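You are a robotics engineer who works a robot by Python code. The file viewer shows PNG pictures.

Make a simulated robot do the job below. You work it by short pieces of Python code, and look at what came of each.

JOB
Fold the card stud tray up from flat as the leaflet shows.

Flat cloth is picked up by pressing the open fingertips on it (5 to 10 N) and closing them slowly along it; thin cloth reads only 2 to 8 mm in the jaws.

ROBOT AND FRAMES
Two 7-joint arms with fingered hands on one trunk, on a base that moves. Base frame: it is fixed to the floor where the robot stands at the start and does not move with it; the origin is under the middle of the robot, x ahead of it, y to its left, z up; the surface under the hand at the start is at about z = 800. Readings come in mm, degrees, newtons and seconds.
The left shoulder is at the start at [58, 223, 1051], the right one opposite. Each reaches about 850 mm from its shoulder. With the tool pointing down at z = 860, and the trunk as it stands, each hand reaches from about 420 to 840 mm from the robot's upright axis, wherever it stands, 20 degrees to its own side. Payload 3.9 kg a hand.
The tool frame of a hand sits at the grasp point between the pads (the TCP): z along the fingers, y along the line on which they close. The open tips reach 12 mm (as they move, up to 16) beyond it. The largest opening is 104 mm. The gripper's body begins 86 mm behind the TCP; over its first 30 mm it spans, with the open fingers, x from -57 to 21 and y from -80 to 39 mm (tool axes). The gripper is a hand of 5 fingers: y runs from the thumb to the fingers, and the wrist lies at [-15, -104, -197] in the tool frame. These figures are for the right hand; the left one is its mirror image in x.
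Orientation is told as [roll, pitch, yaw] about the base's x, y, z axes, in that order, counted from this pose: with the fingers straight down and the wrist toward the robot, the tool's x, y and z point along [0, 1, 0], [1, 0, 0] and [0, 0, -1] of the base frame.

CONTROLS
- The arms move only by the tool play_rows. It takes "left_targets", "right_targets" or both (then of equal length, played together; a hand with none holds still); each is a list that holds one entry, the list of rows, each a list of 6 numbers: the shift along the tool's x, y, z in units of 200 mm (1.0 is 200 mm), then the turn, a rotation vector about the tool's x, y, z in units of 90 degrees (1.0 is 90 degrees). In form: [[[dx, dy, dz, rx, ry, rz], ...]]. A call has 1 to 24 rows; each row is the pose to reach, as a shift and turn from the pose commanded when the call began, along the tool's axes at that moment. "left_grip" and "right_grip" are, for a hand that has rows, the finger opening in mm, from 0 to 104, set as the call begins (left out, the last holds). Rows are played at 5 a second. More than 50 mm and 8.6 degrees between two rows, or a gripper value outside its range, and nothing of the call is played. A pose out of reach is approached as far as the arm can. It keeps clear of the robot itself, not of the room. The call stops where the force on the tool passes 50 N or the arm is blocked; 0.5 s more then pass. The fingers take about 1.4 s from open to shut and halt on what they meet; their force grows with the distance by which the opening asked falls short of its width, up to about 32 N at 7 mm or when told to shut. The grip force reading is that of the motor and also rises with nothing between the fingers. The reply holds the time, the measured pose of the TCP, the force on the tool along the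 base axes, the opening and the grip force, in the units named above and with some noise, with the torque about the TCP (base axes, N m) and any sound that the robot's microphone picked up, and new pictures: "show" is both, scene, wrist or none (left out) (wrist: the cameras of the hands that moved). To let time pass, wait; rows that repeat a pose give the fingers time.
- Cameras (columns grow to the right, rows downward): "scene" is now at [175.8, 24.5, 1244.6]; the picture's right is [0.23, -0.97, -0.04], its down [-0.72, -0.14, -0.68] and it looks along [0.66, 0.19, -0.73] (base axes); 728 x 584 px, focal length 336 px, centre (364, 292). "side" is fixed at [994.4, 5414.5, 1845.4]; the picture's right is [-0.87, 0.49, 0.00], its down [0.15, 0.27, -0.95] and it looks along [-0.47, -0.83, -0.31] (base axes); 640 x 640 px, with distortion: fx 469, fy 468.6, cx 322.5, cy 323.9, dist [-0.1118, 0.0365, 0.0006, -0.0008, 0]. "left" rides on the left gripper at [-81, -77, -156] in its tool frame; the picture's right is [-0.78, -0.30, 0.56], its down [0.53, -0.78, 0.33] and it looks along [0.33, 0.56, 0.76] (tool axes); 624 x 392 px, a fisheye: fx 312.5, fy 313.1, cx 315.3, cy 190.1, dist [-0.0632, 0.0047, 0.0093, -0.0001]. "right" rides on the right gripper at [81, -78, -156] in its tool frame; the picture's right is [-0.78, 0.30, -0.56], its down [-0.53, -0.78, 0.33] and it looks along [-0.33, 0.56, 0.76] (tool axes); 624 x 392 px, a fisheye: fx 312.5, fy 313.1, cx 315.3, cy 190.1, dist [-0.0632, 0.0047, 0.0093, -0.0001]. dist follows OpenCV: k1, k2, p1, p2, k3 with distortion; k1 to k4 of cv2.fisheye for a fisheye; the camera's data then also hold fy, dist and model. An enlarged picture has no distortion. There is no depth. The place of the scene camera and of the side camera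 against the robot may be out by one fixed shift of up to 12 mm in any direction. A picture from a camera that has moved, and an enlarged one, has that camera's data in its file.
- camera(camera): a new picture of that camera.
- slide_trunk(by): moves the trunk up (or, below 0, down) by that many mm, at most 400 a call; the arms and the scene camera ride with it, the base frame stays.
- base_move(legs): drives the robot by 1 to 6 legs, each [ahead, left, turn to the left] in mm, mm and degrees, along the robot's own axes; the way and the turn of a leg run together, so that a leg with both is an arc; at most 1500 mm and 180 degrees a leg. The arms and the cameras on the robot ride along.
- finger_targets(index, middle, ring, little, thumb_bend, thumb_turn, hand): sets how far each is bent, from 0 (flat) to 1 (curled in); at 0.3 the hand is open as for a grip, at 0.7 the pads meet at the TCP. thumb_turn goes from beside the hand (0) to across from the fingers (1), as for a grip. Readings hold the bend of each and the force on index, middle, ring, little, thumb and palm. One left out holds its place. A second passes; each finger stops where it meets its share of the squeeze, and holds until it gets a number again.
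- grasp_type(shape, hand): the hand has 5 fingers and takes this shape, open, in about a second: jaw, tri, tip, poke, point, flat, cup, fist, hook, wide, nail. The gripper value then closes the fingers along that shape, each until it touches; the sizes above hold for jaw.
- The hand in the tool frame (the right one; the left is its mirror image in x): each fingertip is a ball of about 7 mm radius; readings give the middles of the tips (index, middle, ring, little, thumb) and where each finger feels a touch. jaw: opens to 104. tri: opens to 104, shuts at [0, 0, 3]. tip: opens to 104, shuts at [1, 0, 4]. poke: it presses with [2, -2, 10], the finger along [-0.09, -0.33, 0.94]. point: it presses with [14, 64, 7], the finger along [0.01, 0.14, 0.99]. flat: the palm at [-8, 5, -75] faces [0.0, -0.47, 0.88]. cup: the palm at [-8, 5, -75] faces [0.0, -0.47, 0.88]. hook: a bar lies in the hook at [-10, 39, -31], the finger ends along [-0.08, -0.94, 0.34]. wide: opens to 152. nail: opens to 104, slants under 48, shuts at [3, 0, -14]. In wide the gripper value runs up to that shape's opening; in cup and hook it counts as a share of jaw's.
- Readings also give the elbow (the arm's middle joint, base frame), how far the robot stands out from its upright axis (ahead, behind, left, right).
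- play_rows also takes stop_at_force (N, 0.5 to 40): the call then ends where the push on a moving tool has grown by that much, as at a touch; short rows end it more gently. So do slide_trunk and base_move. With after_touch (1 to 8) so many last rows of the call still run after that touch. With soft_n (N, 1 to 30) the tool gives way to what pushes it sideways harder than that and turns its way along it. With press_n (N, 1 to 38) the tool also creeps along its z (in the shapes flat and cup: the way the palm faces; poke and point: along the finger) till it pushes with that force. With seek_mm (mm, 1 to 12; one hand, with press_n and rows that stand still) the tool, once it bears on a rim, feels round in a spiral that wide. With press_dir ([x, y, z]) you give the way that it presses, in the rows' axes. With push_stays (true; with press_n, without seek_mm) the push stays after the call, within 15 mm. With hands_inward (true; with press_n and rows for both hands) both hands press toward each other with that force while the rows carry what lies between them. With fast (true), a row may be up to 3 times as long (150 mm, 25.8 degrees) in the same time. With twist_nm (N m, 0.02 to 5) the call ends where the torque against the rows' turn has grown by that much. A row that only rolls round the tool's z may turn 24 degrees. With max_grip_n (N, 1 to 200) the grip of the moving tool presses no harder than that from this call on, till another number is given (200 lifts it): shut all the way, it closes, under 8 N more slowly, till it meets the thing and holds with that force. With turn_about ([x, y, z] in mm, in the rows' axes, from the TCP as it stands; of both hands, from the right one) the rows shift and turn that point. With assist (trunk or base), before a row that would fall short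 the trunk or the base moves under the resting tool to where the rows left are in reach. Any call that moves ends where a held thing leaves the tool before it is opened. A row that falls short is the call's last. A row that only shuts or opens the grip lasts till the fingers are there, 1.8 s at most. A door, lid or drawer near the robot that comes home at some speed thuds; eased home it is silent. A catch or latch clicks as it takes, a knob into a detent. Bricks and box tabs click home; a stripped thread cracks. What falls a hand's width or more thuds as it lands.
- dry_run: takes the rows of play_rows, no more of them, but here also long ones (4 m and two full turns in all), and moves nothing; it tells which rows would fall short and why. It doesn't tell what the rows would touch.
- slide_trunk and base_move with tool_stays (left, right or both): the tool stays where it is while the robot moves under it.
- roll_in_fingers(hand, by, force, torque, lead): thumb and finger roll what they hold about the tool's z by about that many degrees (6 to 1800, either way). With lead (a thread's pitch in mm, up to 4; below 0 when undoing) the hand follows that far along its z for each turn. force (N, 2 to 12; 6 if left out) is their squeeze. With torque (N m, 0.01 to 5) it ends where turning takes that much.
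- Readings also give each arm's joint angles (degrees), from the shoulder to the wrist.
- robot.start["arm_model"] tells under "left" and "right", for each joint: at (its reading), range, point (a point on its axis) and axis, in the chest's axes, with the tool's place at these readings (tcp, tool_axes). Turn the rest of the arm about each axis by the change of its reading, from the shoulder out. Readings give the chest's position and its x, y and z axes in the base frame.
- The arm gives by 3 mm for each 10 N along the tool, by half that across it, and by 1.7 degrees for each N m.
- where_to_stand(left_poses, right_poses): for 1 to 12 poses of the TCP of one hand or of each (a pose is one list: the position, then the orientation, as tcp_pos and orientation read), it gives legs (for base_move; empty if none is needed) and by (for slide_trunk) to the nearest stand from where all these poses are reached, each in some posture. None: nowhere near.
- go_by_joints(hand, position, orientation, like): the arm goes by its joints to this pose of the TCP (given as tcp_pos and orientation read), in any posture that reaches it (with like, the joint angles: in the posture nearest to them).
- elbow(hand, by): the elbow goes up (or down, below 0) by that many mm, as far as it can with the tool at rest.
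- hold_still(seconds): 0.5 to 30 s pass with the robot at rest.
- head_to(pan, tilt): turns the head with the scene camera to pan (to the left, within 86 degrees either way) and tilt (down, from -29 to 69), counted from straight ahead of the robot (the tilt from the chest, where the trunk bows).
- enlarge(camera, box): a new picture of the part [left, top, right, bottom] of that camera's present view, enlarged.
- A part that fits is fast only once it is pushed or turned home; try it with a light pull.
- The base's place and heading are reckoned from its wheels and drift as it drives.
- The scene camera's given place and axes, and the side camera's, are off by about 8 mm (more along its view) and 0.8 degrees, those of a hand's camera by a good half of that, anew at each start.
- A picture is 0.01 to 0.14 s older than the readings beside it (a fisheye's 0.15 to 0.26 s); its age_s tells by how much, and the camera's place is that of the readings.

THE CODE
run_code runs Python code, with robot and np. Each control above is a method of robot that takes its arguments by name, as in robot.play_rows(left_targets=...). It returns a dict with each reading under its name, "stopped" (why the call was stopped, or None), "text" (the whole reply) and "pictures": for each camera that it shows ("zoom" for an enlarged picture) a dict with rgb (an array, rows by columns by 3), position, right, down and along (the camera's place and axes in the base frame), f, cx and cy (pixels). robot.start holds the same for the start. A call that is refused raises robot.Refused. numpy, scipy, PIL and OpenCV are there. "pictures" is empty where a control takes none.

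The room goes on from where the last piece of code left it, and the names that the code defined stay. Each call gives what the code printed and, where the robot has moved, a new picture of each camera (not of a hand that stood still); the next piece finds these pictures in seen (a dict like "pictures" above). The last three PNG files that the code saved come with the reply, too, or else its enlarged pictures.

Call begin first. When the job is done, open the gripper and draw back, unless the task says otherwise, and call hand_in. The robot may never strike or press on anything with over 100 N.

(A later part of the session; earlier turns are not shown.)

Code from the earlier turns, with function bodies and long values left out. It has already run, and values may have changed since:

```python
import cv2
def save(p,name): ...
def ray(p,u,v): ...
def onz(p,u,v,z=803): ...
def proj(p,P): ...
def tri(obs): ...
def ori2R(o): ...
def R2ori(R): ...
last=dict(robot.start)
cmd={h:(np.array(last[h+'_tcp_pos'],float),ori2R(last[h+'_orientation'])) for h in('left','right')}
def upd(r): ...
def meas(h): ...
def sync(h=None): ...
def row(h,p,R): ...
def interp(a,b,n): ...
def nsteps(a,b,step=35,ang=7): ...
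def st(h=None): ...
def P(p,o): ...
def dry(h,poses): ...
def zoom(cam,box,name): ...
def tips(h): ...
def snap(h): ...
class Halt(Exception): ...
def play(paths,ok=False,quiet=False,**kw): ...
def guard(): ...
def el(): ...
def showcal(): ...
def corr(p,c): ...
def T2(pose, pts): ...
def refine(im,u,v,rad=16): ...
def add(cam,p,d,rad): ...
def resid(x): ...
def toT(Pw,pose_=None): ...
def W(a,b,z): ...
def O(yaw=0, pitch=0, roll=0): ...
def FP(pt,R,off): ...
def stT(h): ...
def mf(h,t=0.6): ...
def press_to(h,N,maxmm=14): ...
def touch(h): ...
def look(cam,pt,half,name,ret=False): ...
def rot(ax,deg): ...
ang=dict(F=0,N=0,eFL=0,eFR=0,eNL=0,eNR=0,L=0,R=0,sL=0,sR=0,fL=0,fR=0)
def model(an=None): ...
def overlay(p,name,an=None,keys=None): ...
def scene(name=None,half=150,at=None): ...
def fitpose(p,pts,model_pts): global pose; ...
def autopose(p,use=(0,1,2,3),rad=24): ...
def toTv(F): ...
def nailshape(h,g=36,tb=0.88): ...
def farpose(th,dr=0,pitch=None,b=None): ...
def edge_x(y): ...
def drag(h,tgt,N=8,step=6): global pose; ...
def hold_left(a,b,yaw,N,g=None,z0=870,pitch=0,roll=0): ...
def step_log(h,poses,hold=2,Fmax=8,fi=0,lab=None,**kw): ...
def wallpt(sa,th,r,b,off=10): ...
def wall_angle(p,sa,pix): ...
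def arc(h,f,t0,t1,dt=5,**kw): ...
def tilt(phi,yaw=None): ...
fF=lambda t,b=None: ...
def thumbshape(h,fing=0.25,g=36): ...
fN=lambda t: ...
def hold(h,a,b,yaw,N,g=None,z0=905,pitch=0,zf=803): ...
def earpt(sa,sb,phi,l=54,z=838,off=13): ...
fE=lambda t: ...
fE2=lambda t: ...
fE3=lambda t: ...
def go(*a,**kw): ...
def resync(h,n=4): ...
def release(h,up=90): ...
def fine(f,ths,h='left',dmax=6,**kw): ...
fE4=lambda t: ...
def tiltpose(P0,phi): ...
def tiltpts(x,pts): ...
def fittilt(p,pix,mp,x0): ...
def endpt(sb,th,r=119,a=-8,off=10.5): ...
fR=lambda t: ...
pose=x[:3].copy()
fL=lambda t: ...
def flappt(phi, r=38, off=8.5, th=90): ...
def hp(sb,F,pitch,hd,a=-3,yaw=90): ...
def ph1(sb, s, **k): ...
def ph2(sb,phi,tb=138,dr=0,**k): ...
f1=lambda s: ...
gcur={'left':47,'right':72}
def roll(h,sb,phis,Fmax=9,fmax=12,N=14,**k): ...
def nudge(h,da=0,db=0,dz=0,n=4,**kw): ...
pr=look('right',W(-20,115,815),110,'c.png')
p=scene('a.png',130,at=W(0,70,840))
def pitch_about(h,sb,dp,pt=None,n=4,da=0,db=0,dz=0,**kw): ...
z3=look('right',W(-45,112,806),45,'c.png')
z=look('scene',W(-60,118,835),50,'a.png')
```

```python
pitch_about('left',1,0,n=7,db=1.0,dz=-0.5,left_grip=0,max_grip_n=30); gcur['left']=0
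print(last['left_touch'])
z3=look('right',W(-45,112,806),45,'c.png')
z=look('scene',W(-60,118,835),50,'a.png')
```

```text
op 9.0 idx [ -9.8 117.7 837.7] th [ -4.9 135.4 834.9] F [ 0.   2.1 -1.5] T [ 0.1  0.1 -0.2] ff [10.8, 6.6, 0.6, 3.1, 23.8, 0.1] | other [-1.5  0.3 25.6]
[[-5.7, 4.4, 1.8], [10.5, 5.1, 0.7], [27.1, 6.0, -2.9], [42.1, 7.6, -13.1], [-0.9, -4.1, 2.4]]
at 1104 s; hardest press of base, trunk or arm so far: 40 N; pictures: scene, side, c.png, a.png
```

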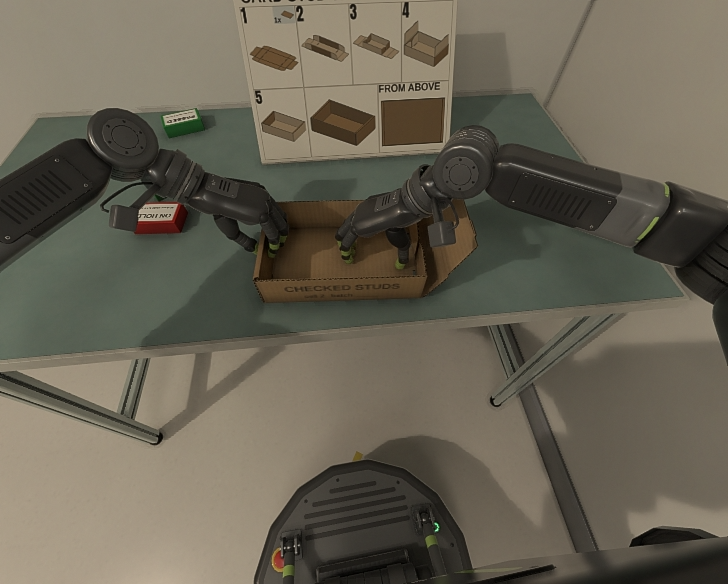

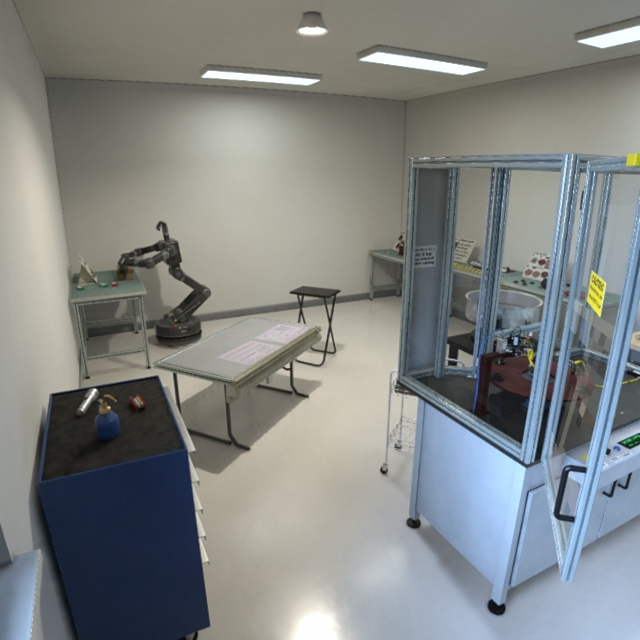

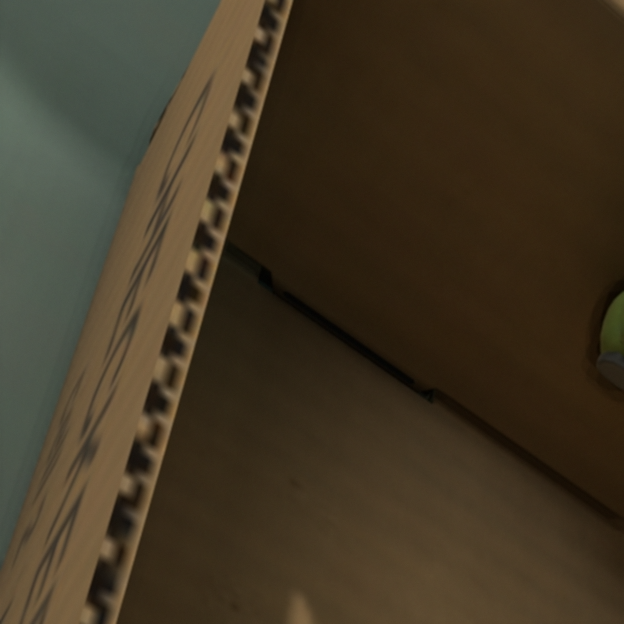

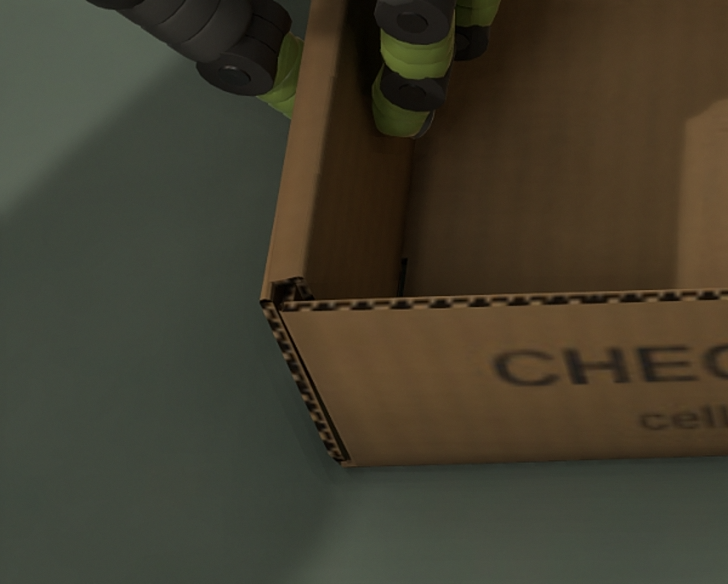

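```python
for i in range(5):
    pitch_about('left',1,-3.5,dz=-0.6)
print(last['left_touch'])
z3=look('right',W(-45,112,806),45,'c.png')
z=look('scene',W(-60,118,835),50,'a.png')
```

```text
op 8.7 idx [ -8.8 116.6 836.2] th [ -3.  134.2 835.3] F [ 0.3  2.4 -0.8] T [ 0.   0.  -0.1] ff [10.8, 6.8, 0.6, 3.3, 23.0, 0.0] | other [-1.2  0.5 25.5]
op 7.6 idx [-11.  116.3 837.1] th [ -5.1 133.9 837.2] F [ 0.8  1.2 -0.4] T [ 0.   0.1 -0.1] ff [10.5, 6.7, 1.7, 2.2, 22.0, 0.2] | other [-1.2  0.6 25.3]
op 6.6 idx [-11. 116. 836.] th [ -5.2 133.5 837.2] F [ 1.   0.8 -0.9] T [-0.1  0.  -0.2] ff [10.5, 6.8, 2.7, 1.7, 22.6, 0.1] | other [-1.4  0.2 25.8]
op 6.6 idx [-10.2 116.1 835. ] th [ -4.8 135.7 838.2] F [-0.1  0.8 -0.5] T [-0.1  0.  -0.2] ff [10.8, 6.8, 3.1, 1.4, 22.4, 0.1] | other [-1.2  1.2 24.2]
op 6.5 idx [-10.1 116.1 834.1] th [ -4.6 135.5 838.4] F [-0.2  0.6  0. ] T [-0.1  0.  -0.1] ff [11.6, 7.2, 2.5, 0.7, 22.9, 0.0] | other [-0.9  1.2 23.9]
[[-6.5, 5.3, 3.3], [11.1, 4.9, 3.3], [26.9, 2.8, -0.8], [41.9, 3.1, -13.3], [-1.1, -5.9, -0.2]]
at 1110 s; hardest press of base, trunk or arm so far: 40 N; pictures: scene, left, side, c.png, a.png
```

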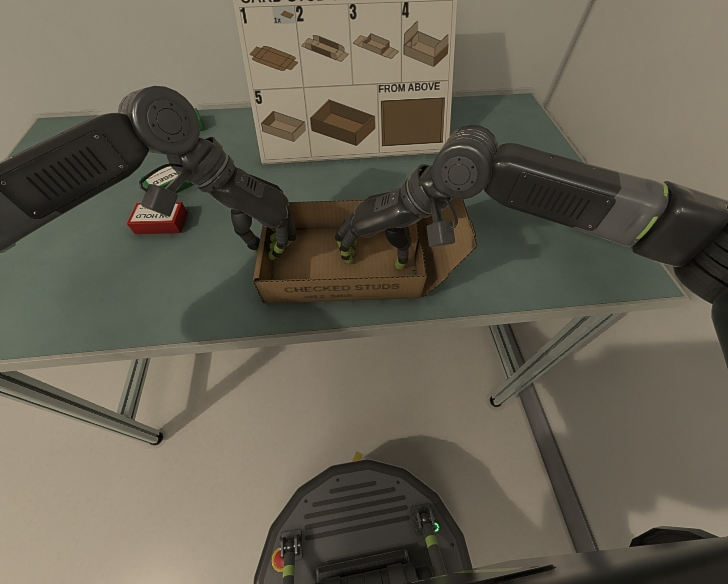

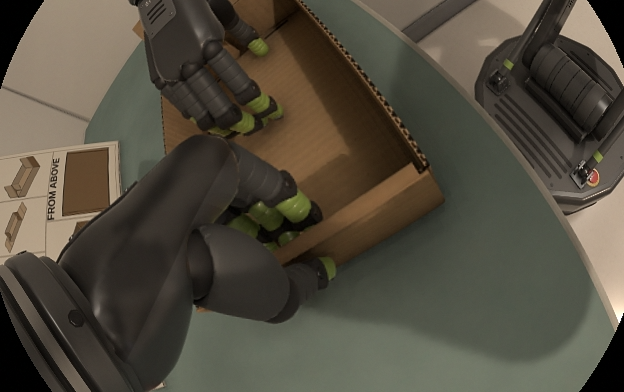

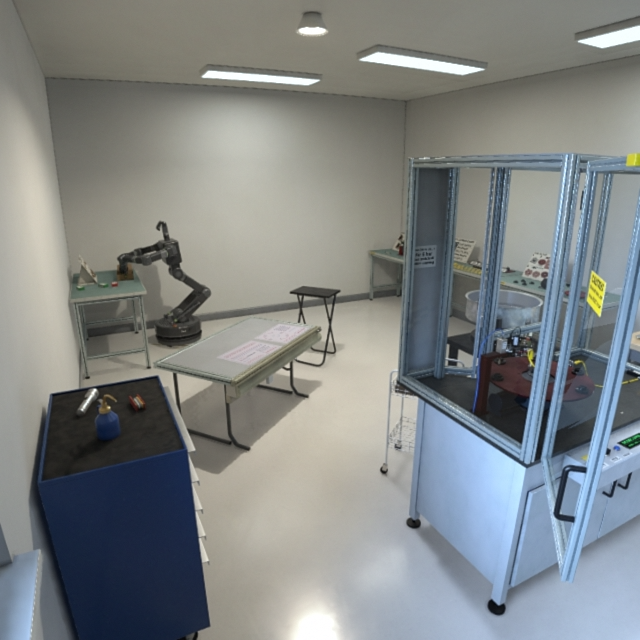

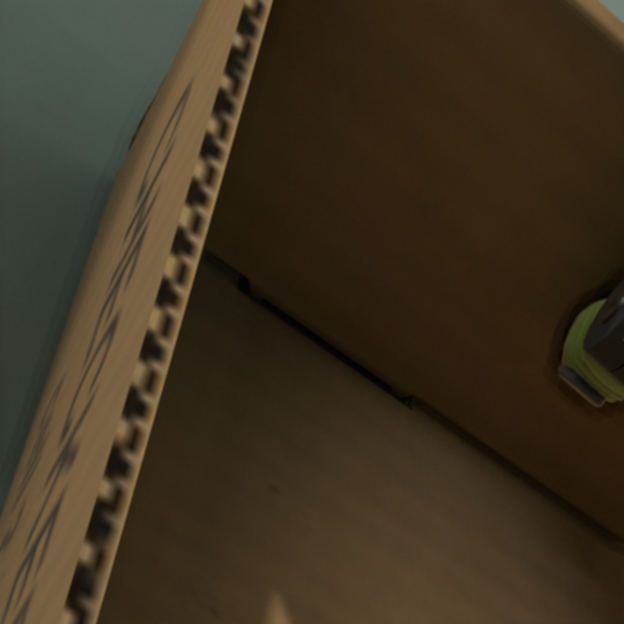

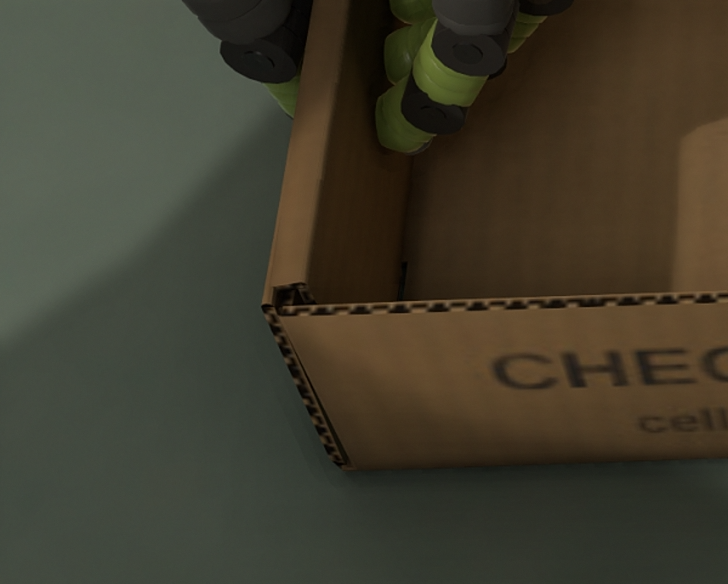

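```python
print([k for k in last if 'sound' in k or 'click' in k or 'heard' in k])
for i in range(4):
    pitch_about('left',1,-1.5,dz=-1.5)
    if toTv(last['left_mean force'])[2]>9: break
print(last['text'])
z3=look('right',W(-45,112,806),45,'c.png')
z=look('scene',W(-60,118,835),50,'a.png')
```

```text
[]
['heard: click, click']
op 6.9 idx [-10.5 115.2 833.2] th [ -5.  134.5 838. ] F [1.8 0.8 0.1] T [-0.2 -0.  -0.1] ff [12.3, 7.7, 2.7, 0.6, 23.9, 0.0] | other [-0.8  1.  24.1]
op 7.0 idx [-10.4 115.1 832.6] th [ -5.  134.2 837.8] F [2.7 1.3 3.1] T [-0.2 -0.  -0.1] ff [13.3, 8.0, 3.0, 0.0, 25.4, 0.0] | other [-1.   1.4 23.9]
op 6.8 idx [ -9.5 116.9 832.2] th [ -4.3 135.2 837.8] F [3.3 1.3 6. ] T [-0.2  0.  -0.1] ff [14.1, 8.9, 2.7, 0.1, 27.0, 0.0] | other [-0.3  1.4 24.1]
op 6.9 idx [ -9.4 116.7 831.8] th [ -4.3 135.  837.7] F [3.  1.2 8.5] T [-0.3 -0.  -0.1] ff [14.2, 10.5, 2.4, 0.1, 28.8, 0.0] | other [-0.3  1.3 23.9]
clock: 1113.8
left_tcp_pos: [449.3, 244.8, 836.8]
left_orientation: [-0.1, 13.7, -96.4]
left_contact_force: [3.4, 0.9, 9.1]
left_mean force: [3.1, 0.9, 8.49]
left_ft_torque: [-0.28, 0.0, -0.11]
left_opening: 6.9
left_grasp_force: 30.1
left_shape: jaw
left_bend: [0.7, 0.7, 0.71, 0.7, 0.67, 1.0]
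left_finger forces: [14.2, 10.5, 2.4, 0.1, 28.8, 0.0]
left_fingertips: [[-6.6, 8.2, 3.2], [10.8, 9.0, 2.3], [26.5, 8.2, -2.8], [41.9, 8.4, -12.3], [-1.5, -11.0, 1.8]]
left_touch: [[-6.7, 4.0, 4.2], [12.9, 4.7, 5.2], [25.9, 3.0, -1.7], -, [-1.1, -5.6, 0.3]]
left_joint angles: [88.7, 28.5, -84.6, 80.9, 99.6, -74.2, -46.7]
left_elbow: [269.2, 521.4, 1052.7]
right_tcp_pos: [422.4, 67.8, 813.9]
right_orientation: [-0.5, -0.6, 70.2]
right_contact_force: [0.0, 1.6, 24.2]
right_mean force: [-0.15, 1.31, 23.94]
right_still pressing with: 25
right_ft_torque: [-0.23, 0.09, 0.01]
right_opening: 69.0
right_grasp_force: 0.6
right_shape: jaw
right_bend: [0.43, 0.43, 0.43, 0.43, 0.44, 0.99]
right_finger forces: [2.4, 7.8, 0.0, 0.0, 14.0, 0.1]
right_fingertips: [[6.1, 42.2, 4.3], [-10.8, 43.3, 3.0], [-26.9, 42.7, 0.0], [-42.6, 44.4, -13.0], [-1.0, -44.6, 1.9]]
right_touch: [[9.8, 45.8, 10.6], [-8.4, 44.1, 11.3], -, -, [4.1, -49.9, 9.6]]
right_joint angles: [76.0, 43.5, -77.1, 100.9, 85.5, -55.1, -17.8]
right_elbow: [212.9, -271.7, 1009.5]
left joints allow a turn about the tool's z of: [120.0, -210.0]
trunk travel left (down, up): [-212.0, 180.0]
robot x, y, heading: [-71.0, 158.8, 0.0]
stands out: [592.0, 410.0, 432.0, 507.0]
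chest position: [-66.7, 160.7, 1096.5]
chest axes: [[0.9935, 0.0022, -0.1138], [-0.0023, 1.0, -0.0004], [0.1138, 0.0007, 0.9935]]
head pan, tilt: [-8.9, 50.0]
hardest press of base, trunk or arm so far: 40 N
stops so far: 5
at 1114 s; hardest press of base, trunk or arm so far: 40 N; pictures: scene, left, side, c.png, a.png
```

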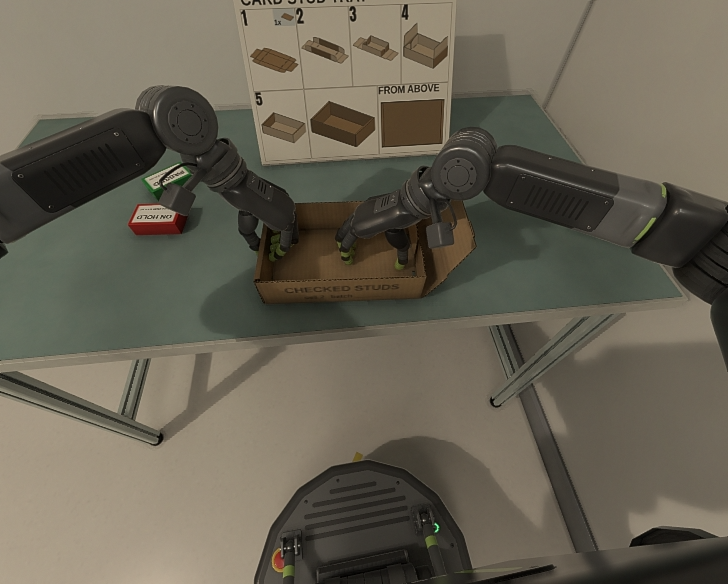

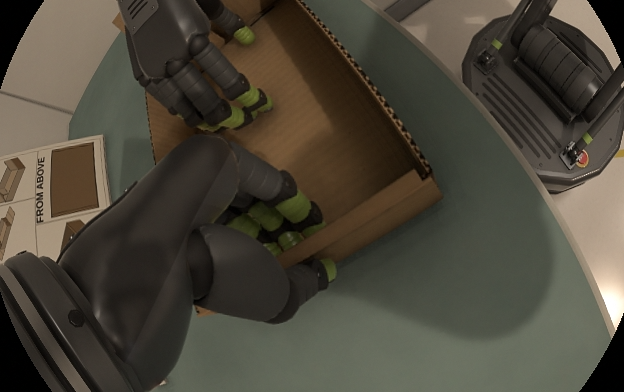

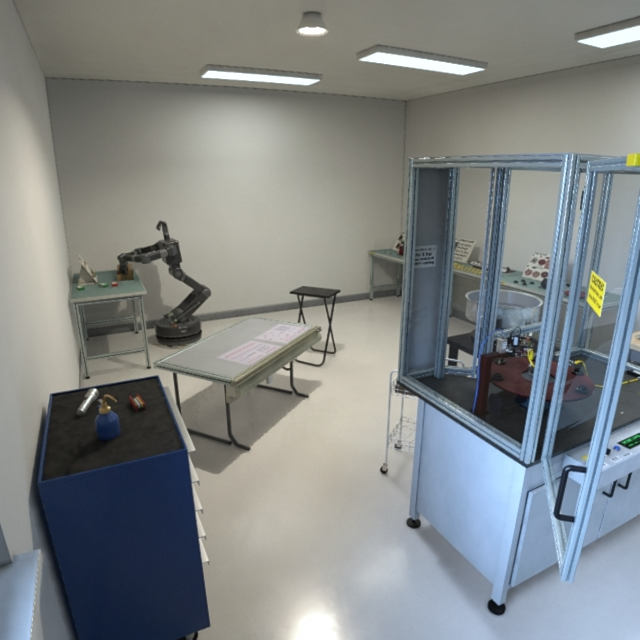

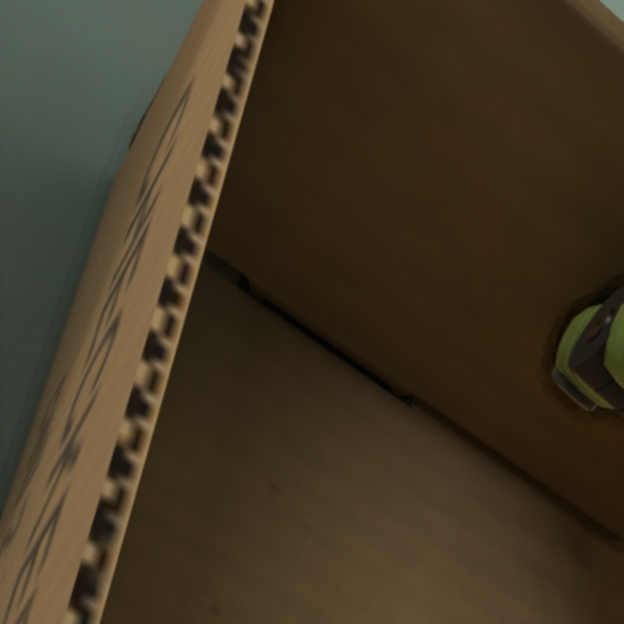

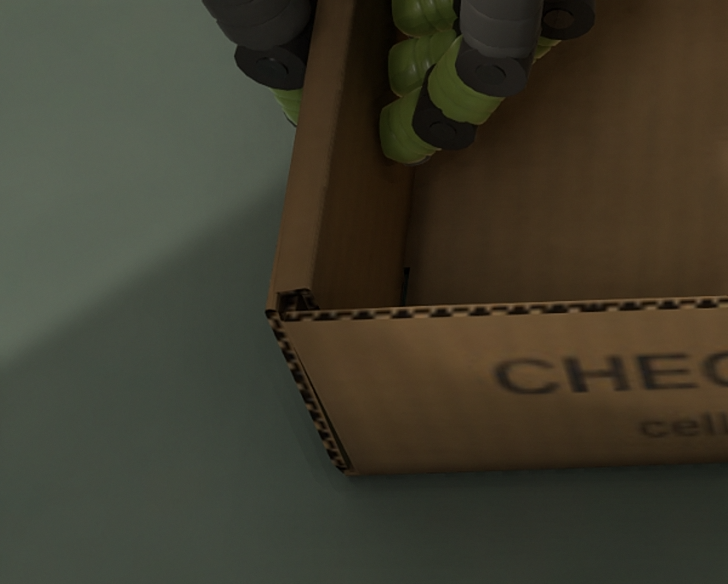

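```python
nudge('left',dz=2)
nudge('left',n=7,left_grip=40,max_grip_n=200); gcur['left']=40
pitch_about('left',1,6,pt=cmd['left'][0])
p0,R_=cmd['left']
go(left=(p0+[0,0,55],R_),step=6,stop_at_force=4,ok=True)
go(left=(W(-3,150,950),O(-85,0)),step=20); el()
z3=look('right',W(0,112,820),110,'c.png')
p=scene('a.png',130,at=W(0,50,840))
z2=look('left',W(0,118,820),120,'b.png')
```

```text
op 6.9 idx [ -9.4 116.9 832. ] th [ -4.3 135.2 837.9] F [ 2.9 -0.   5.5] ff [15.1, 10.5, 2.1, 0.1, 27.5, 0.0] | other [-0.6  1.9 24.1]
['heard: click, click']
op 37.8 idx [ -8.7  97.8 824.8] th [ -2.8 151.8 839.3] F [ 0.2 -0.1  0.3] ff [0.0, 0.0, 0.0, 0.0, 0.1, 0.0] | other [-0.8  1.4 24.3]
op 37.8 idx [-10.1  97.6 824.5] th [ -4.2 152.8 833.6] F [-0.  -0.5  0.2] T [-0.  -0.1  0. ] ff [0.1, 0.0, 0.0, 0.0, 0.0, 0.1] | other [-0.7  1.5 24.3]
elbows [245.4, 568.1, 1080.0] [212.9, -271.7, 1009.5] rightmost -348 chest [-66.2, 160.9, 1096.0]
at 1123 s; hardest press of base, trunk or arm so far: 40 N; pictures: scene, left, side, c.png, a.png, b.png
```

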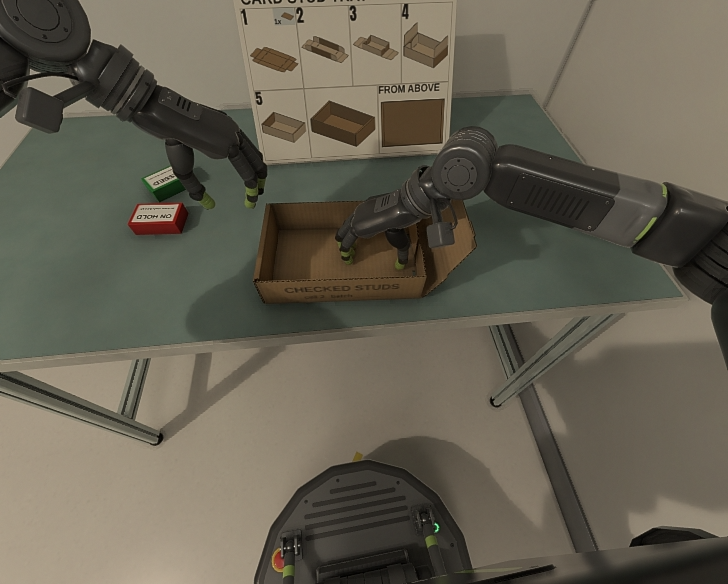

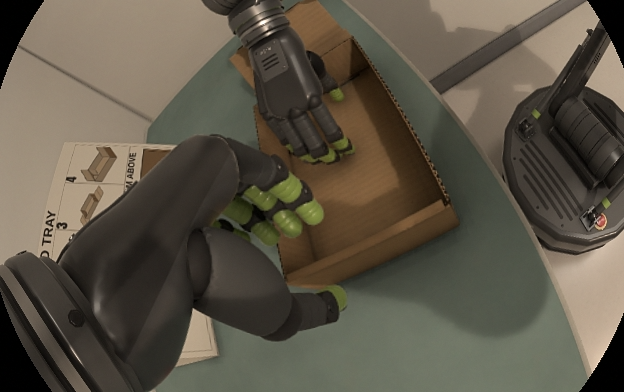

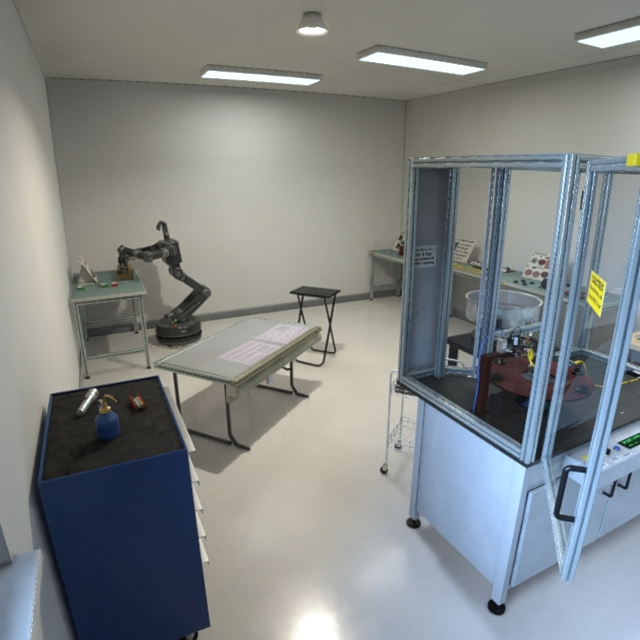

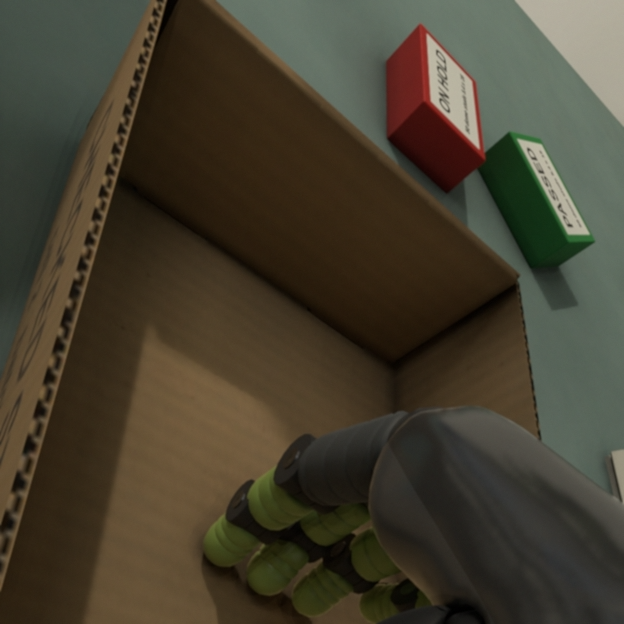

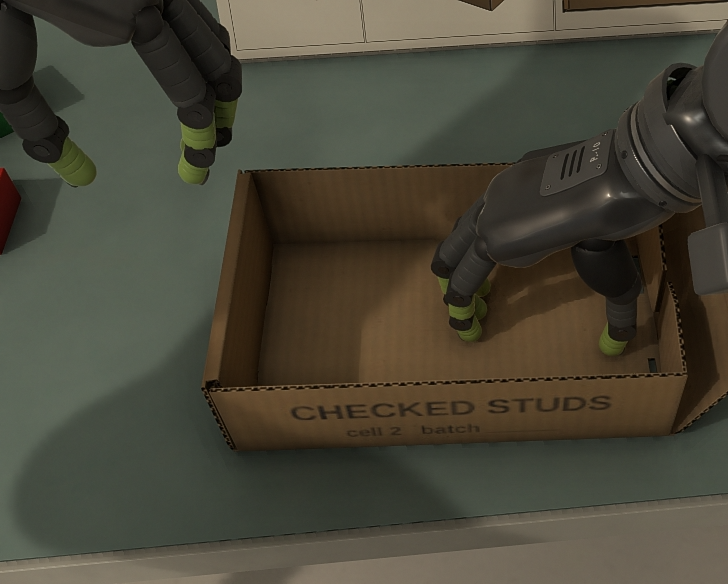

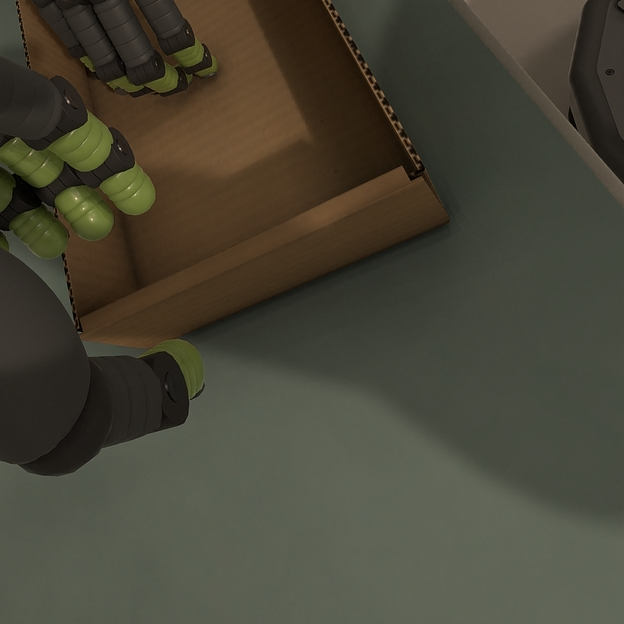

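```python
z3=look('right',W(-40,120,804),32,'c.png')
z4=look('right',W(45,120,804),32,'b.png')
z=look('scene',W(0,120,835),62,'a.png')
for nm,zz in(('c.png',z3),('b.png',z4),('a.png',z)):
    im=(255*(zz['rgb']/255.)**0.55).astype(np.uint8).copy()
    for k in ('slot0','slot1'):
        q=proj(zz,T2(pose,model()[k]))
        for u,v in q: cv2.circle(im,(int(u),int(v)),2,(0,255,255),-1)
    save(im,nm)
```

```text
at 1123 s; hardest press of base, trunk or arm so far: 40 N; pictures: c.png, b.png, a.png
```

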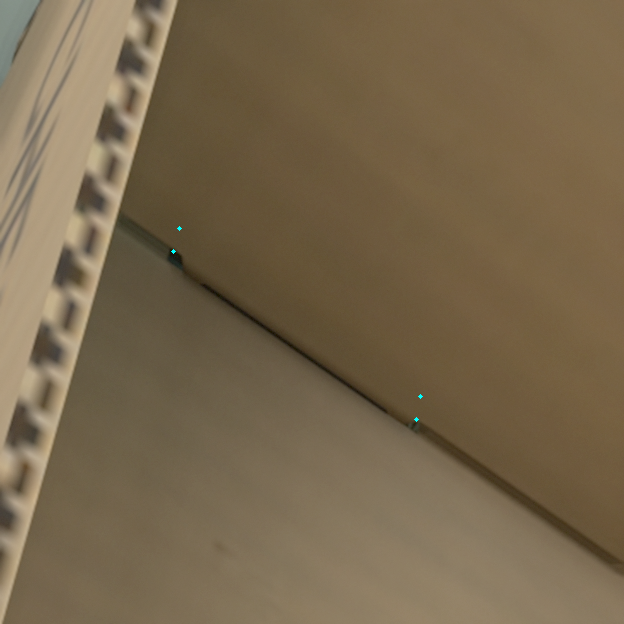

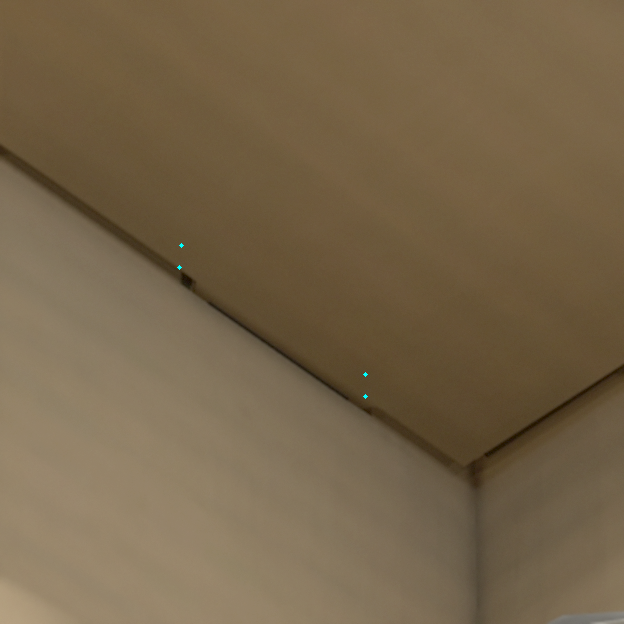

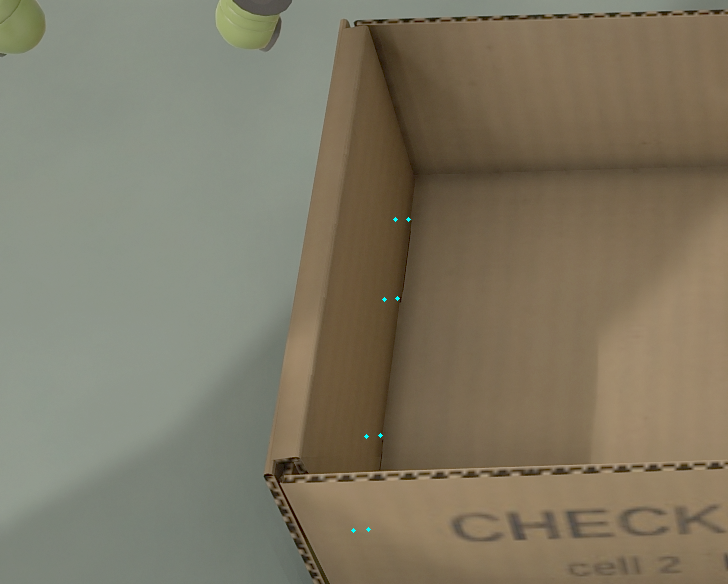

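```python
def topt(h,sb,b,z,a=0,pitch=0):
    R=O(-sb*90,pitch); ft=np.array(last[h+'_fingertips']); off=(ft[0]+ft[1])/2
    return FP(W(a,sb*b,z),R,off)
go(left=topt('left',1,123,895),step=15); print(toT(tips('left')))
go(left=topt('left',1,123,872),step=2,stop_at_force=2.5); print(toT(tips('left')),last['left_touch'])
for i in range(7):
    F=nudge('left',dz=-1.0)
    if F[2]>13: break
print(last['left_touch'])
def gam(zz,nm,g=0.55): save((255*(zz['rgb']/255.)**g).astype(np.uint8),nm)
z3=look('right',W(-40,120,804),32,'c.png'); gam(z3,'c.png')
z=look('scene',W(0,120,835),62,'a.png'); gam(z,'a.png')
```

```text
[[ -9.7 121.5 894.7]
 [  7.8 122.6 894.9]
 [ 24.5 121.6 898.7]
 [ 38.2 120.6 910.4]
 [ -3.8 177.4 895.4]]
[[ -8.6 121.  873.7]
 [  8.9 122.1 873.9]
 [ 25.5 121.1 877.8]
 [ 39.3 120.1 889.5]
 [ -2.7 176.9 874.4]] [None, [6.3, 25.9, 11.5], None, None, None]
op 37.8 idx [ -9.  123.1 874.4] th [ -3.1 177.2 874.3] F [-0.7 -0.1  4.1] ff [0.6, 3.6, 0.0, 0.0, 0.0, 0.1] | other [ 0.1  1.3 23.8]
op 38.4 idx [ -9.3 121.9 874.7] th [ -3.2 177.3 874.3] F [ 0.4 -0.   4.8] ff [0.2, 4.3, 0.0, 0.1, 0.0, 0.1] | other [-0.2  1.5 24.1]
op 38.2 idx [ -9.2 121.6 874.8] th [ -3.  177.  874.4] F [0.  0.3 7.3] ff [0.1, 7.0, 0.1, 0.1, 0.0, 0.0] | other [ 0.2  1.3 23.4]
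op 38.4 idx [ -9.5 122.  874.7] th [ -3.4 177.4 874.1] F [-0.1  0.7  8. ] ff [0.1, 8.0, 0.0, 0.1, 0.0, 0.0] | other [ 0.2  1.4 23.8]
op 40.3 idx [ -9.1 121.8 873.8] th [ -3.4 177.3 873.6] F [ 0.4  0.5 10.8] ff [0.0, 10.6, 0.1, 0.0, 0.0, 0.1] | other [ 0.7  1.6 24.8]
op 38.1 idx [ -8.6 122.4 874.9] th [ -3.3 177.2 874.3] F [ 0.3  0.5 11.7] ff [0.1, 12.5, 0.0, 0.0, 0.0, 0.0] | other [ 0.6  1.5 24.8]
op 38.1 idx [ -8.8 122.3 875. ] th [ -3.5 177.1 874.3] F [-0.   0.9 12.2] ff [0.0, 12.2, 0.0, 0.1, 0.0, 0.1] | other [ 1.1  1.5 24.1]
[None, [6.8, 24.7, 11.8], None, None, None]
at 1134 s; hardest press of base, trunk or arm so far: 40 N; pictures: scene, left, side, c.png, a.png
```

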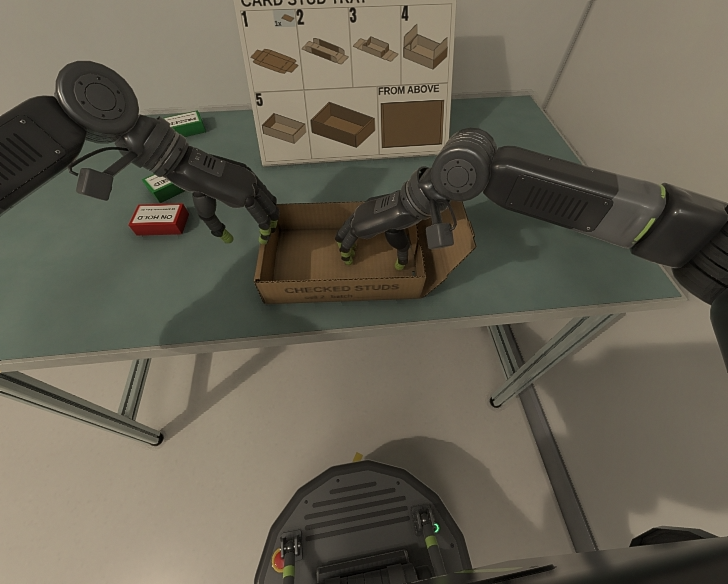

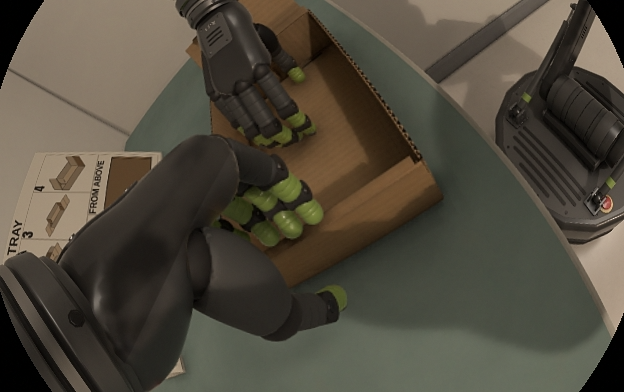

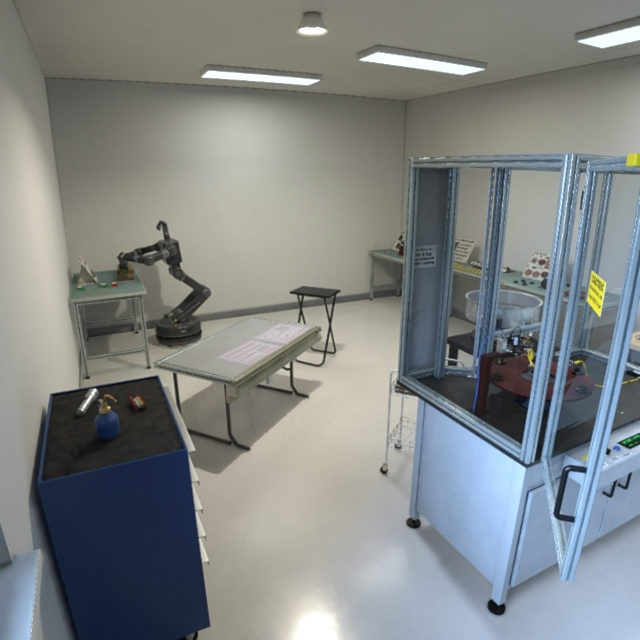

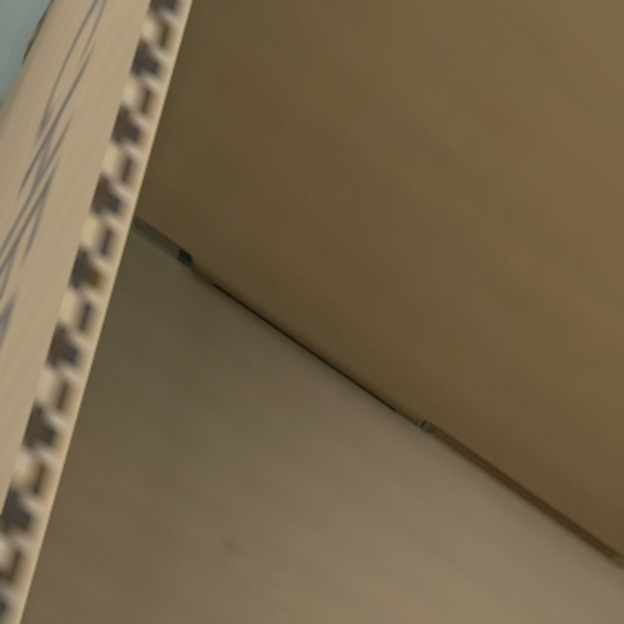

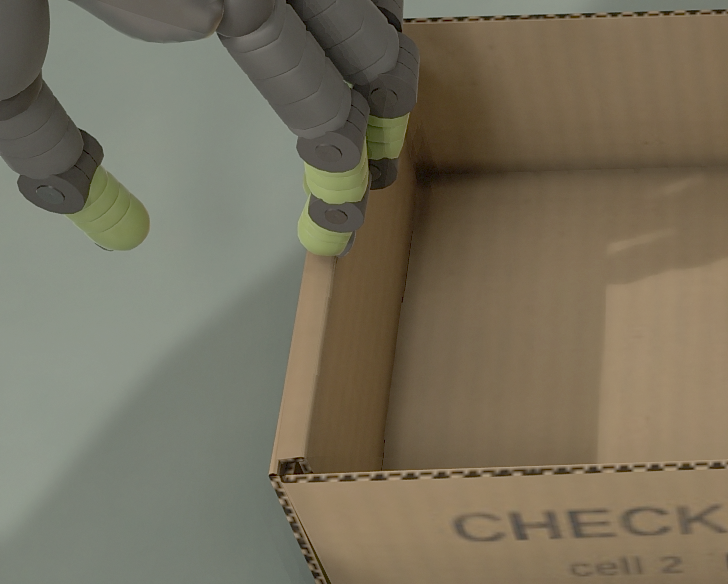

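```python
p0,R_=cmd['left']
go(left=(p0+[0,0,16],R_),step=3)
z3=look('right',W(-40,120,804),32,'c.png'); gam(z3,'c.png')
go(left=(W(-10,170,950),O(-80,0)),step=20)
release('right',up=135); el()
go(right=(W(-3,-250,990),O(85,20)),chunk=2,right_grip=47); gcur['right']=47; el()
p=scene('a.png',170); overlay(p,'b.png')
```

```text
resync right [-1.2  1.   1.1]
resync right [-0.6 -1.7 -1.4]
elbows [231.7, 585.8, 1078.9] [226.6, -276.5, 1067.1] rightmost -352 chest [-63.2, 159.9, 1096.3]
elbows [231.5, 585.1, 1077.9] [103.3, -360.5, 1054.1] rightmost -432 chest [-63.1, 159.4, 1095.7]
at 1149 s; hardest press of base, trunk or arm so far: 40 N; pictures: scene, right, left, side, c.png, a.png, b.png
```

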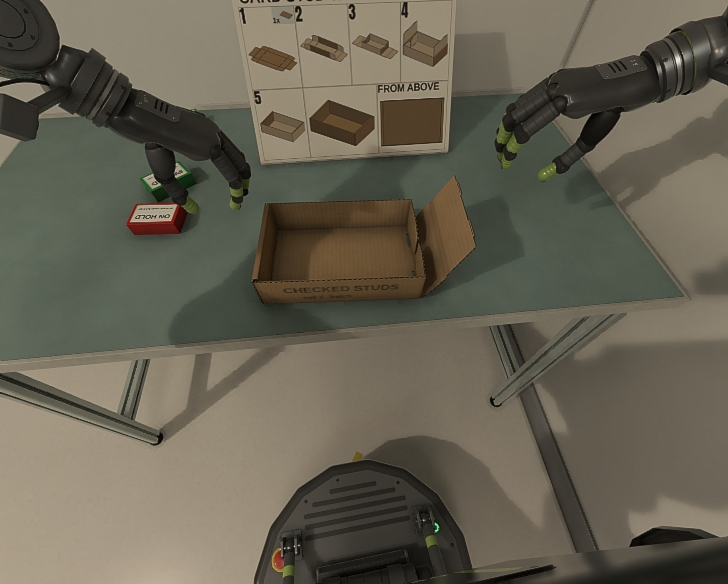

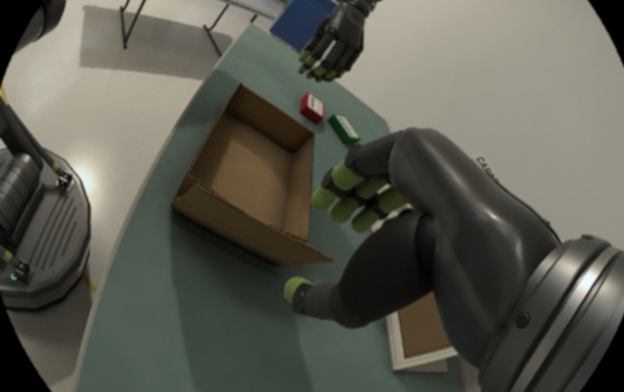

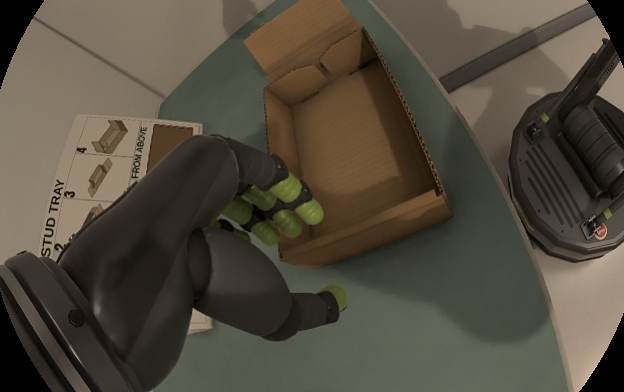

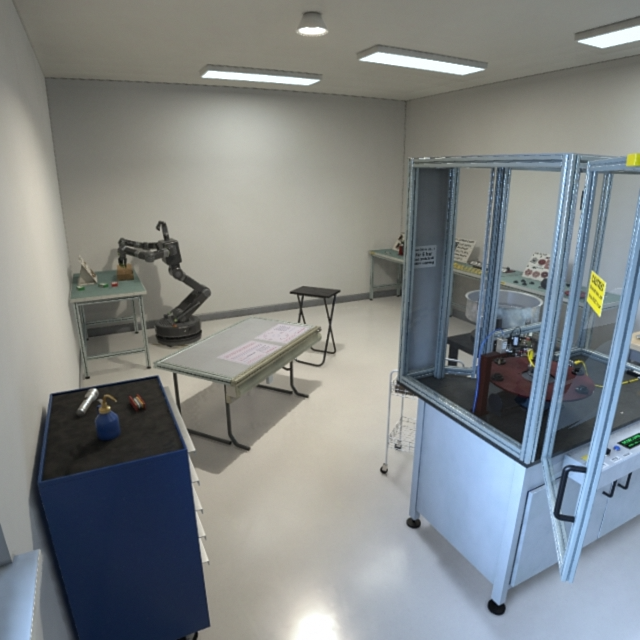

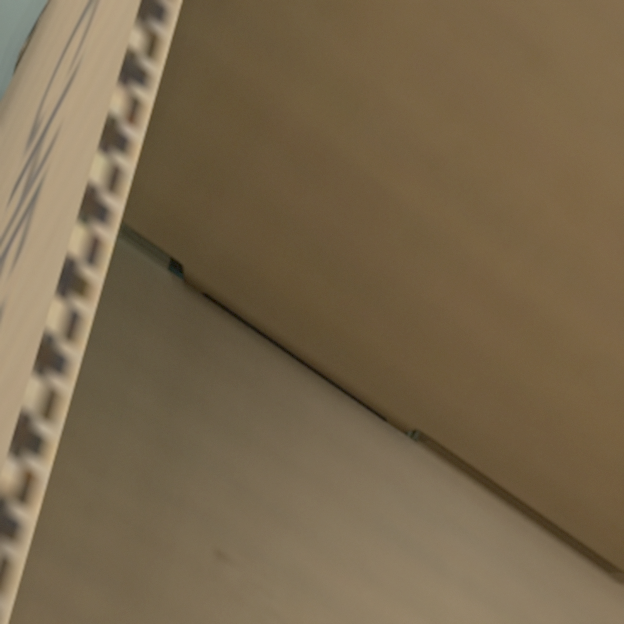

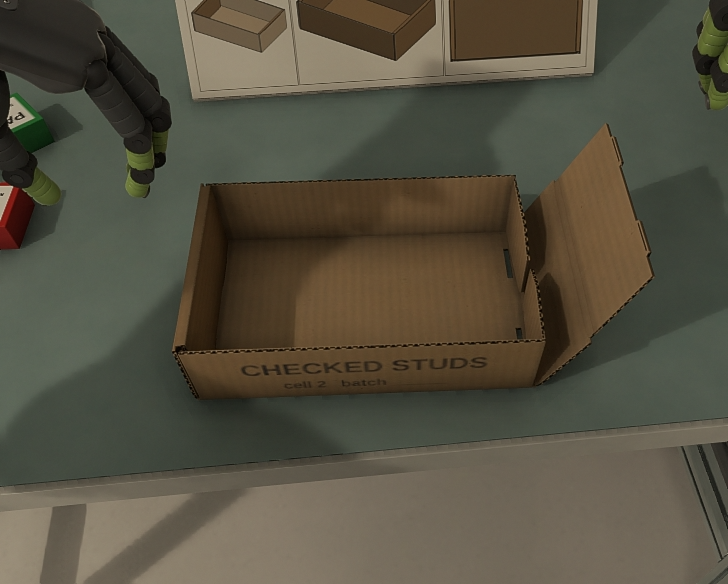

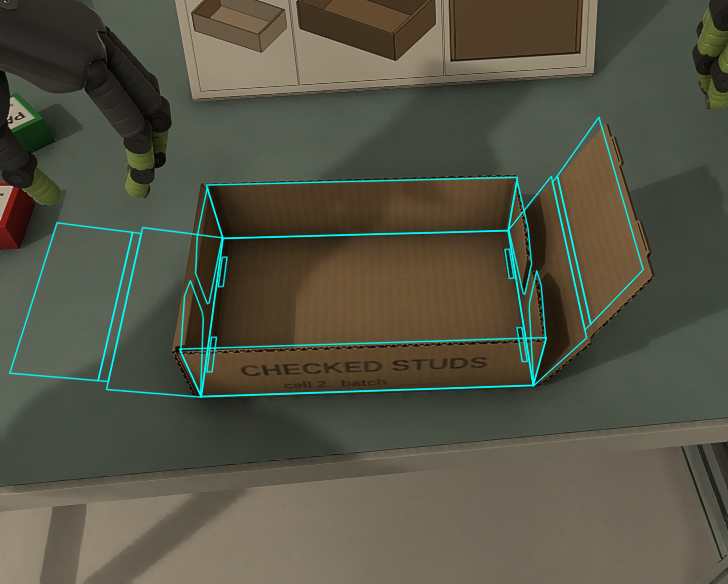

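```python
r=upd(robot.base_move(legs=[[30,45,0]])); print(r['stopped'],last['robot x, y, heading'])
resync('left',2); resync('right',2); el()
go(right=(W(-3,-260,985),O(88,25)),chunk=2); el()
p=scene('a.png',170)
ang.update(L=90,sL=85,fL=95,R=63,sR=2,fR=2,eFL=90,eNL=90); overlay(p,'b.png')
```

```text
None [-37.6, 202.3, 0.2]
resync left [30.8 41.6 -0.3]
resync right [29.1 43.2 -0.2]
elbows [260.5, 629.7, 1077.9] [136.7, -322.0, 1052.7] rightmost -389 chest [-34.6, 202.7, 1096.1]
elbows [260.5, 629.7, 1077.9] [98.5, -330.5, 1058.0] rightmost -398 chest [-35.0, 202.2, 1096.1]
at 1154 s; hardest press of base, trunk or arm so far: 40 N; pictures: scene, right, left, side, a.png, b.png
```

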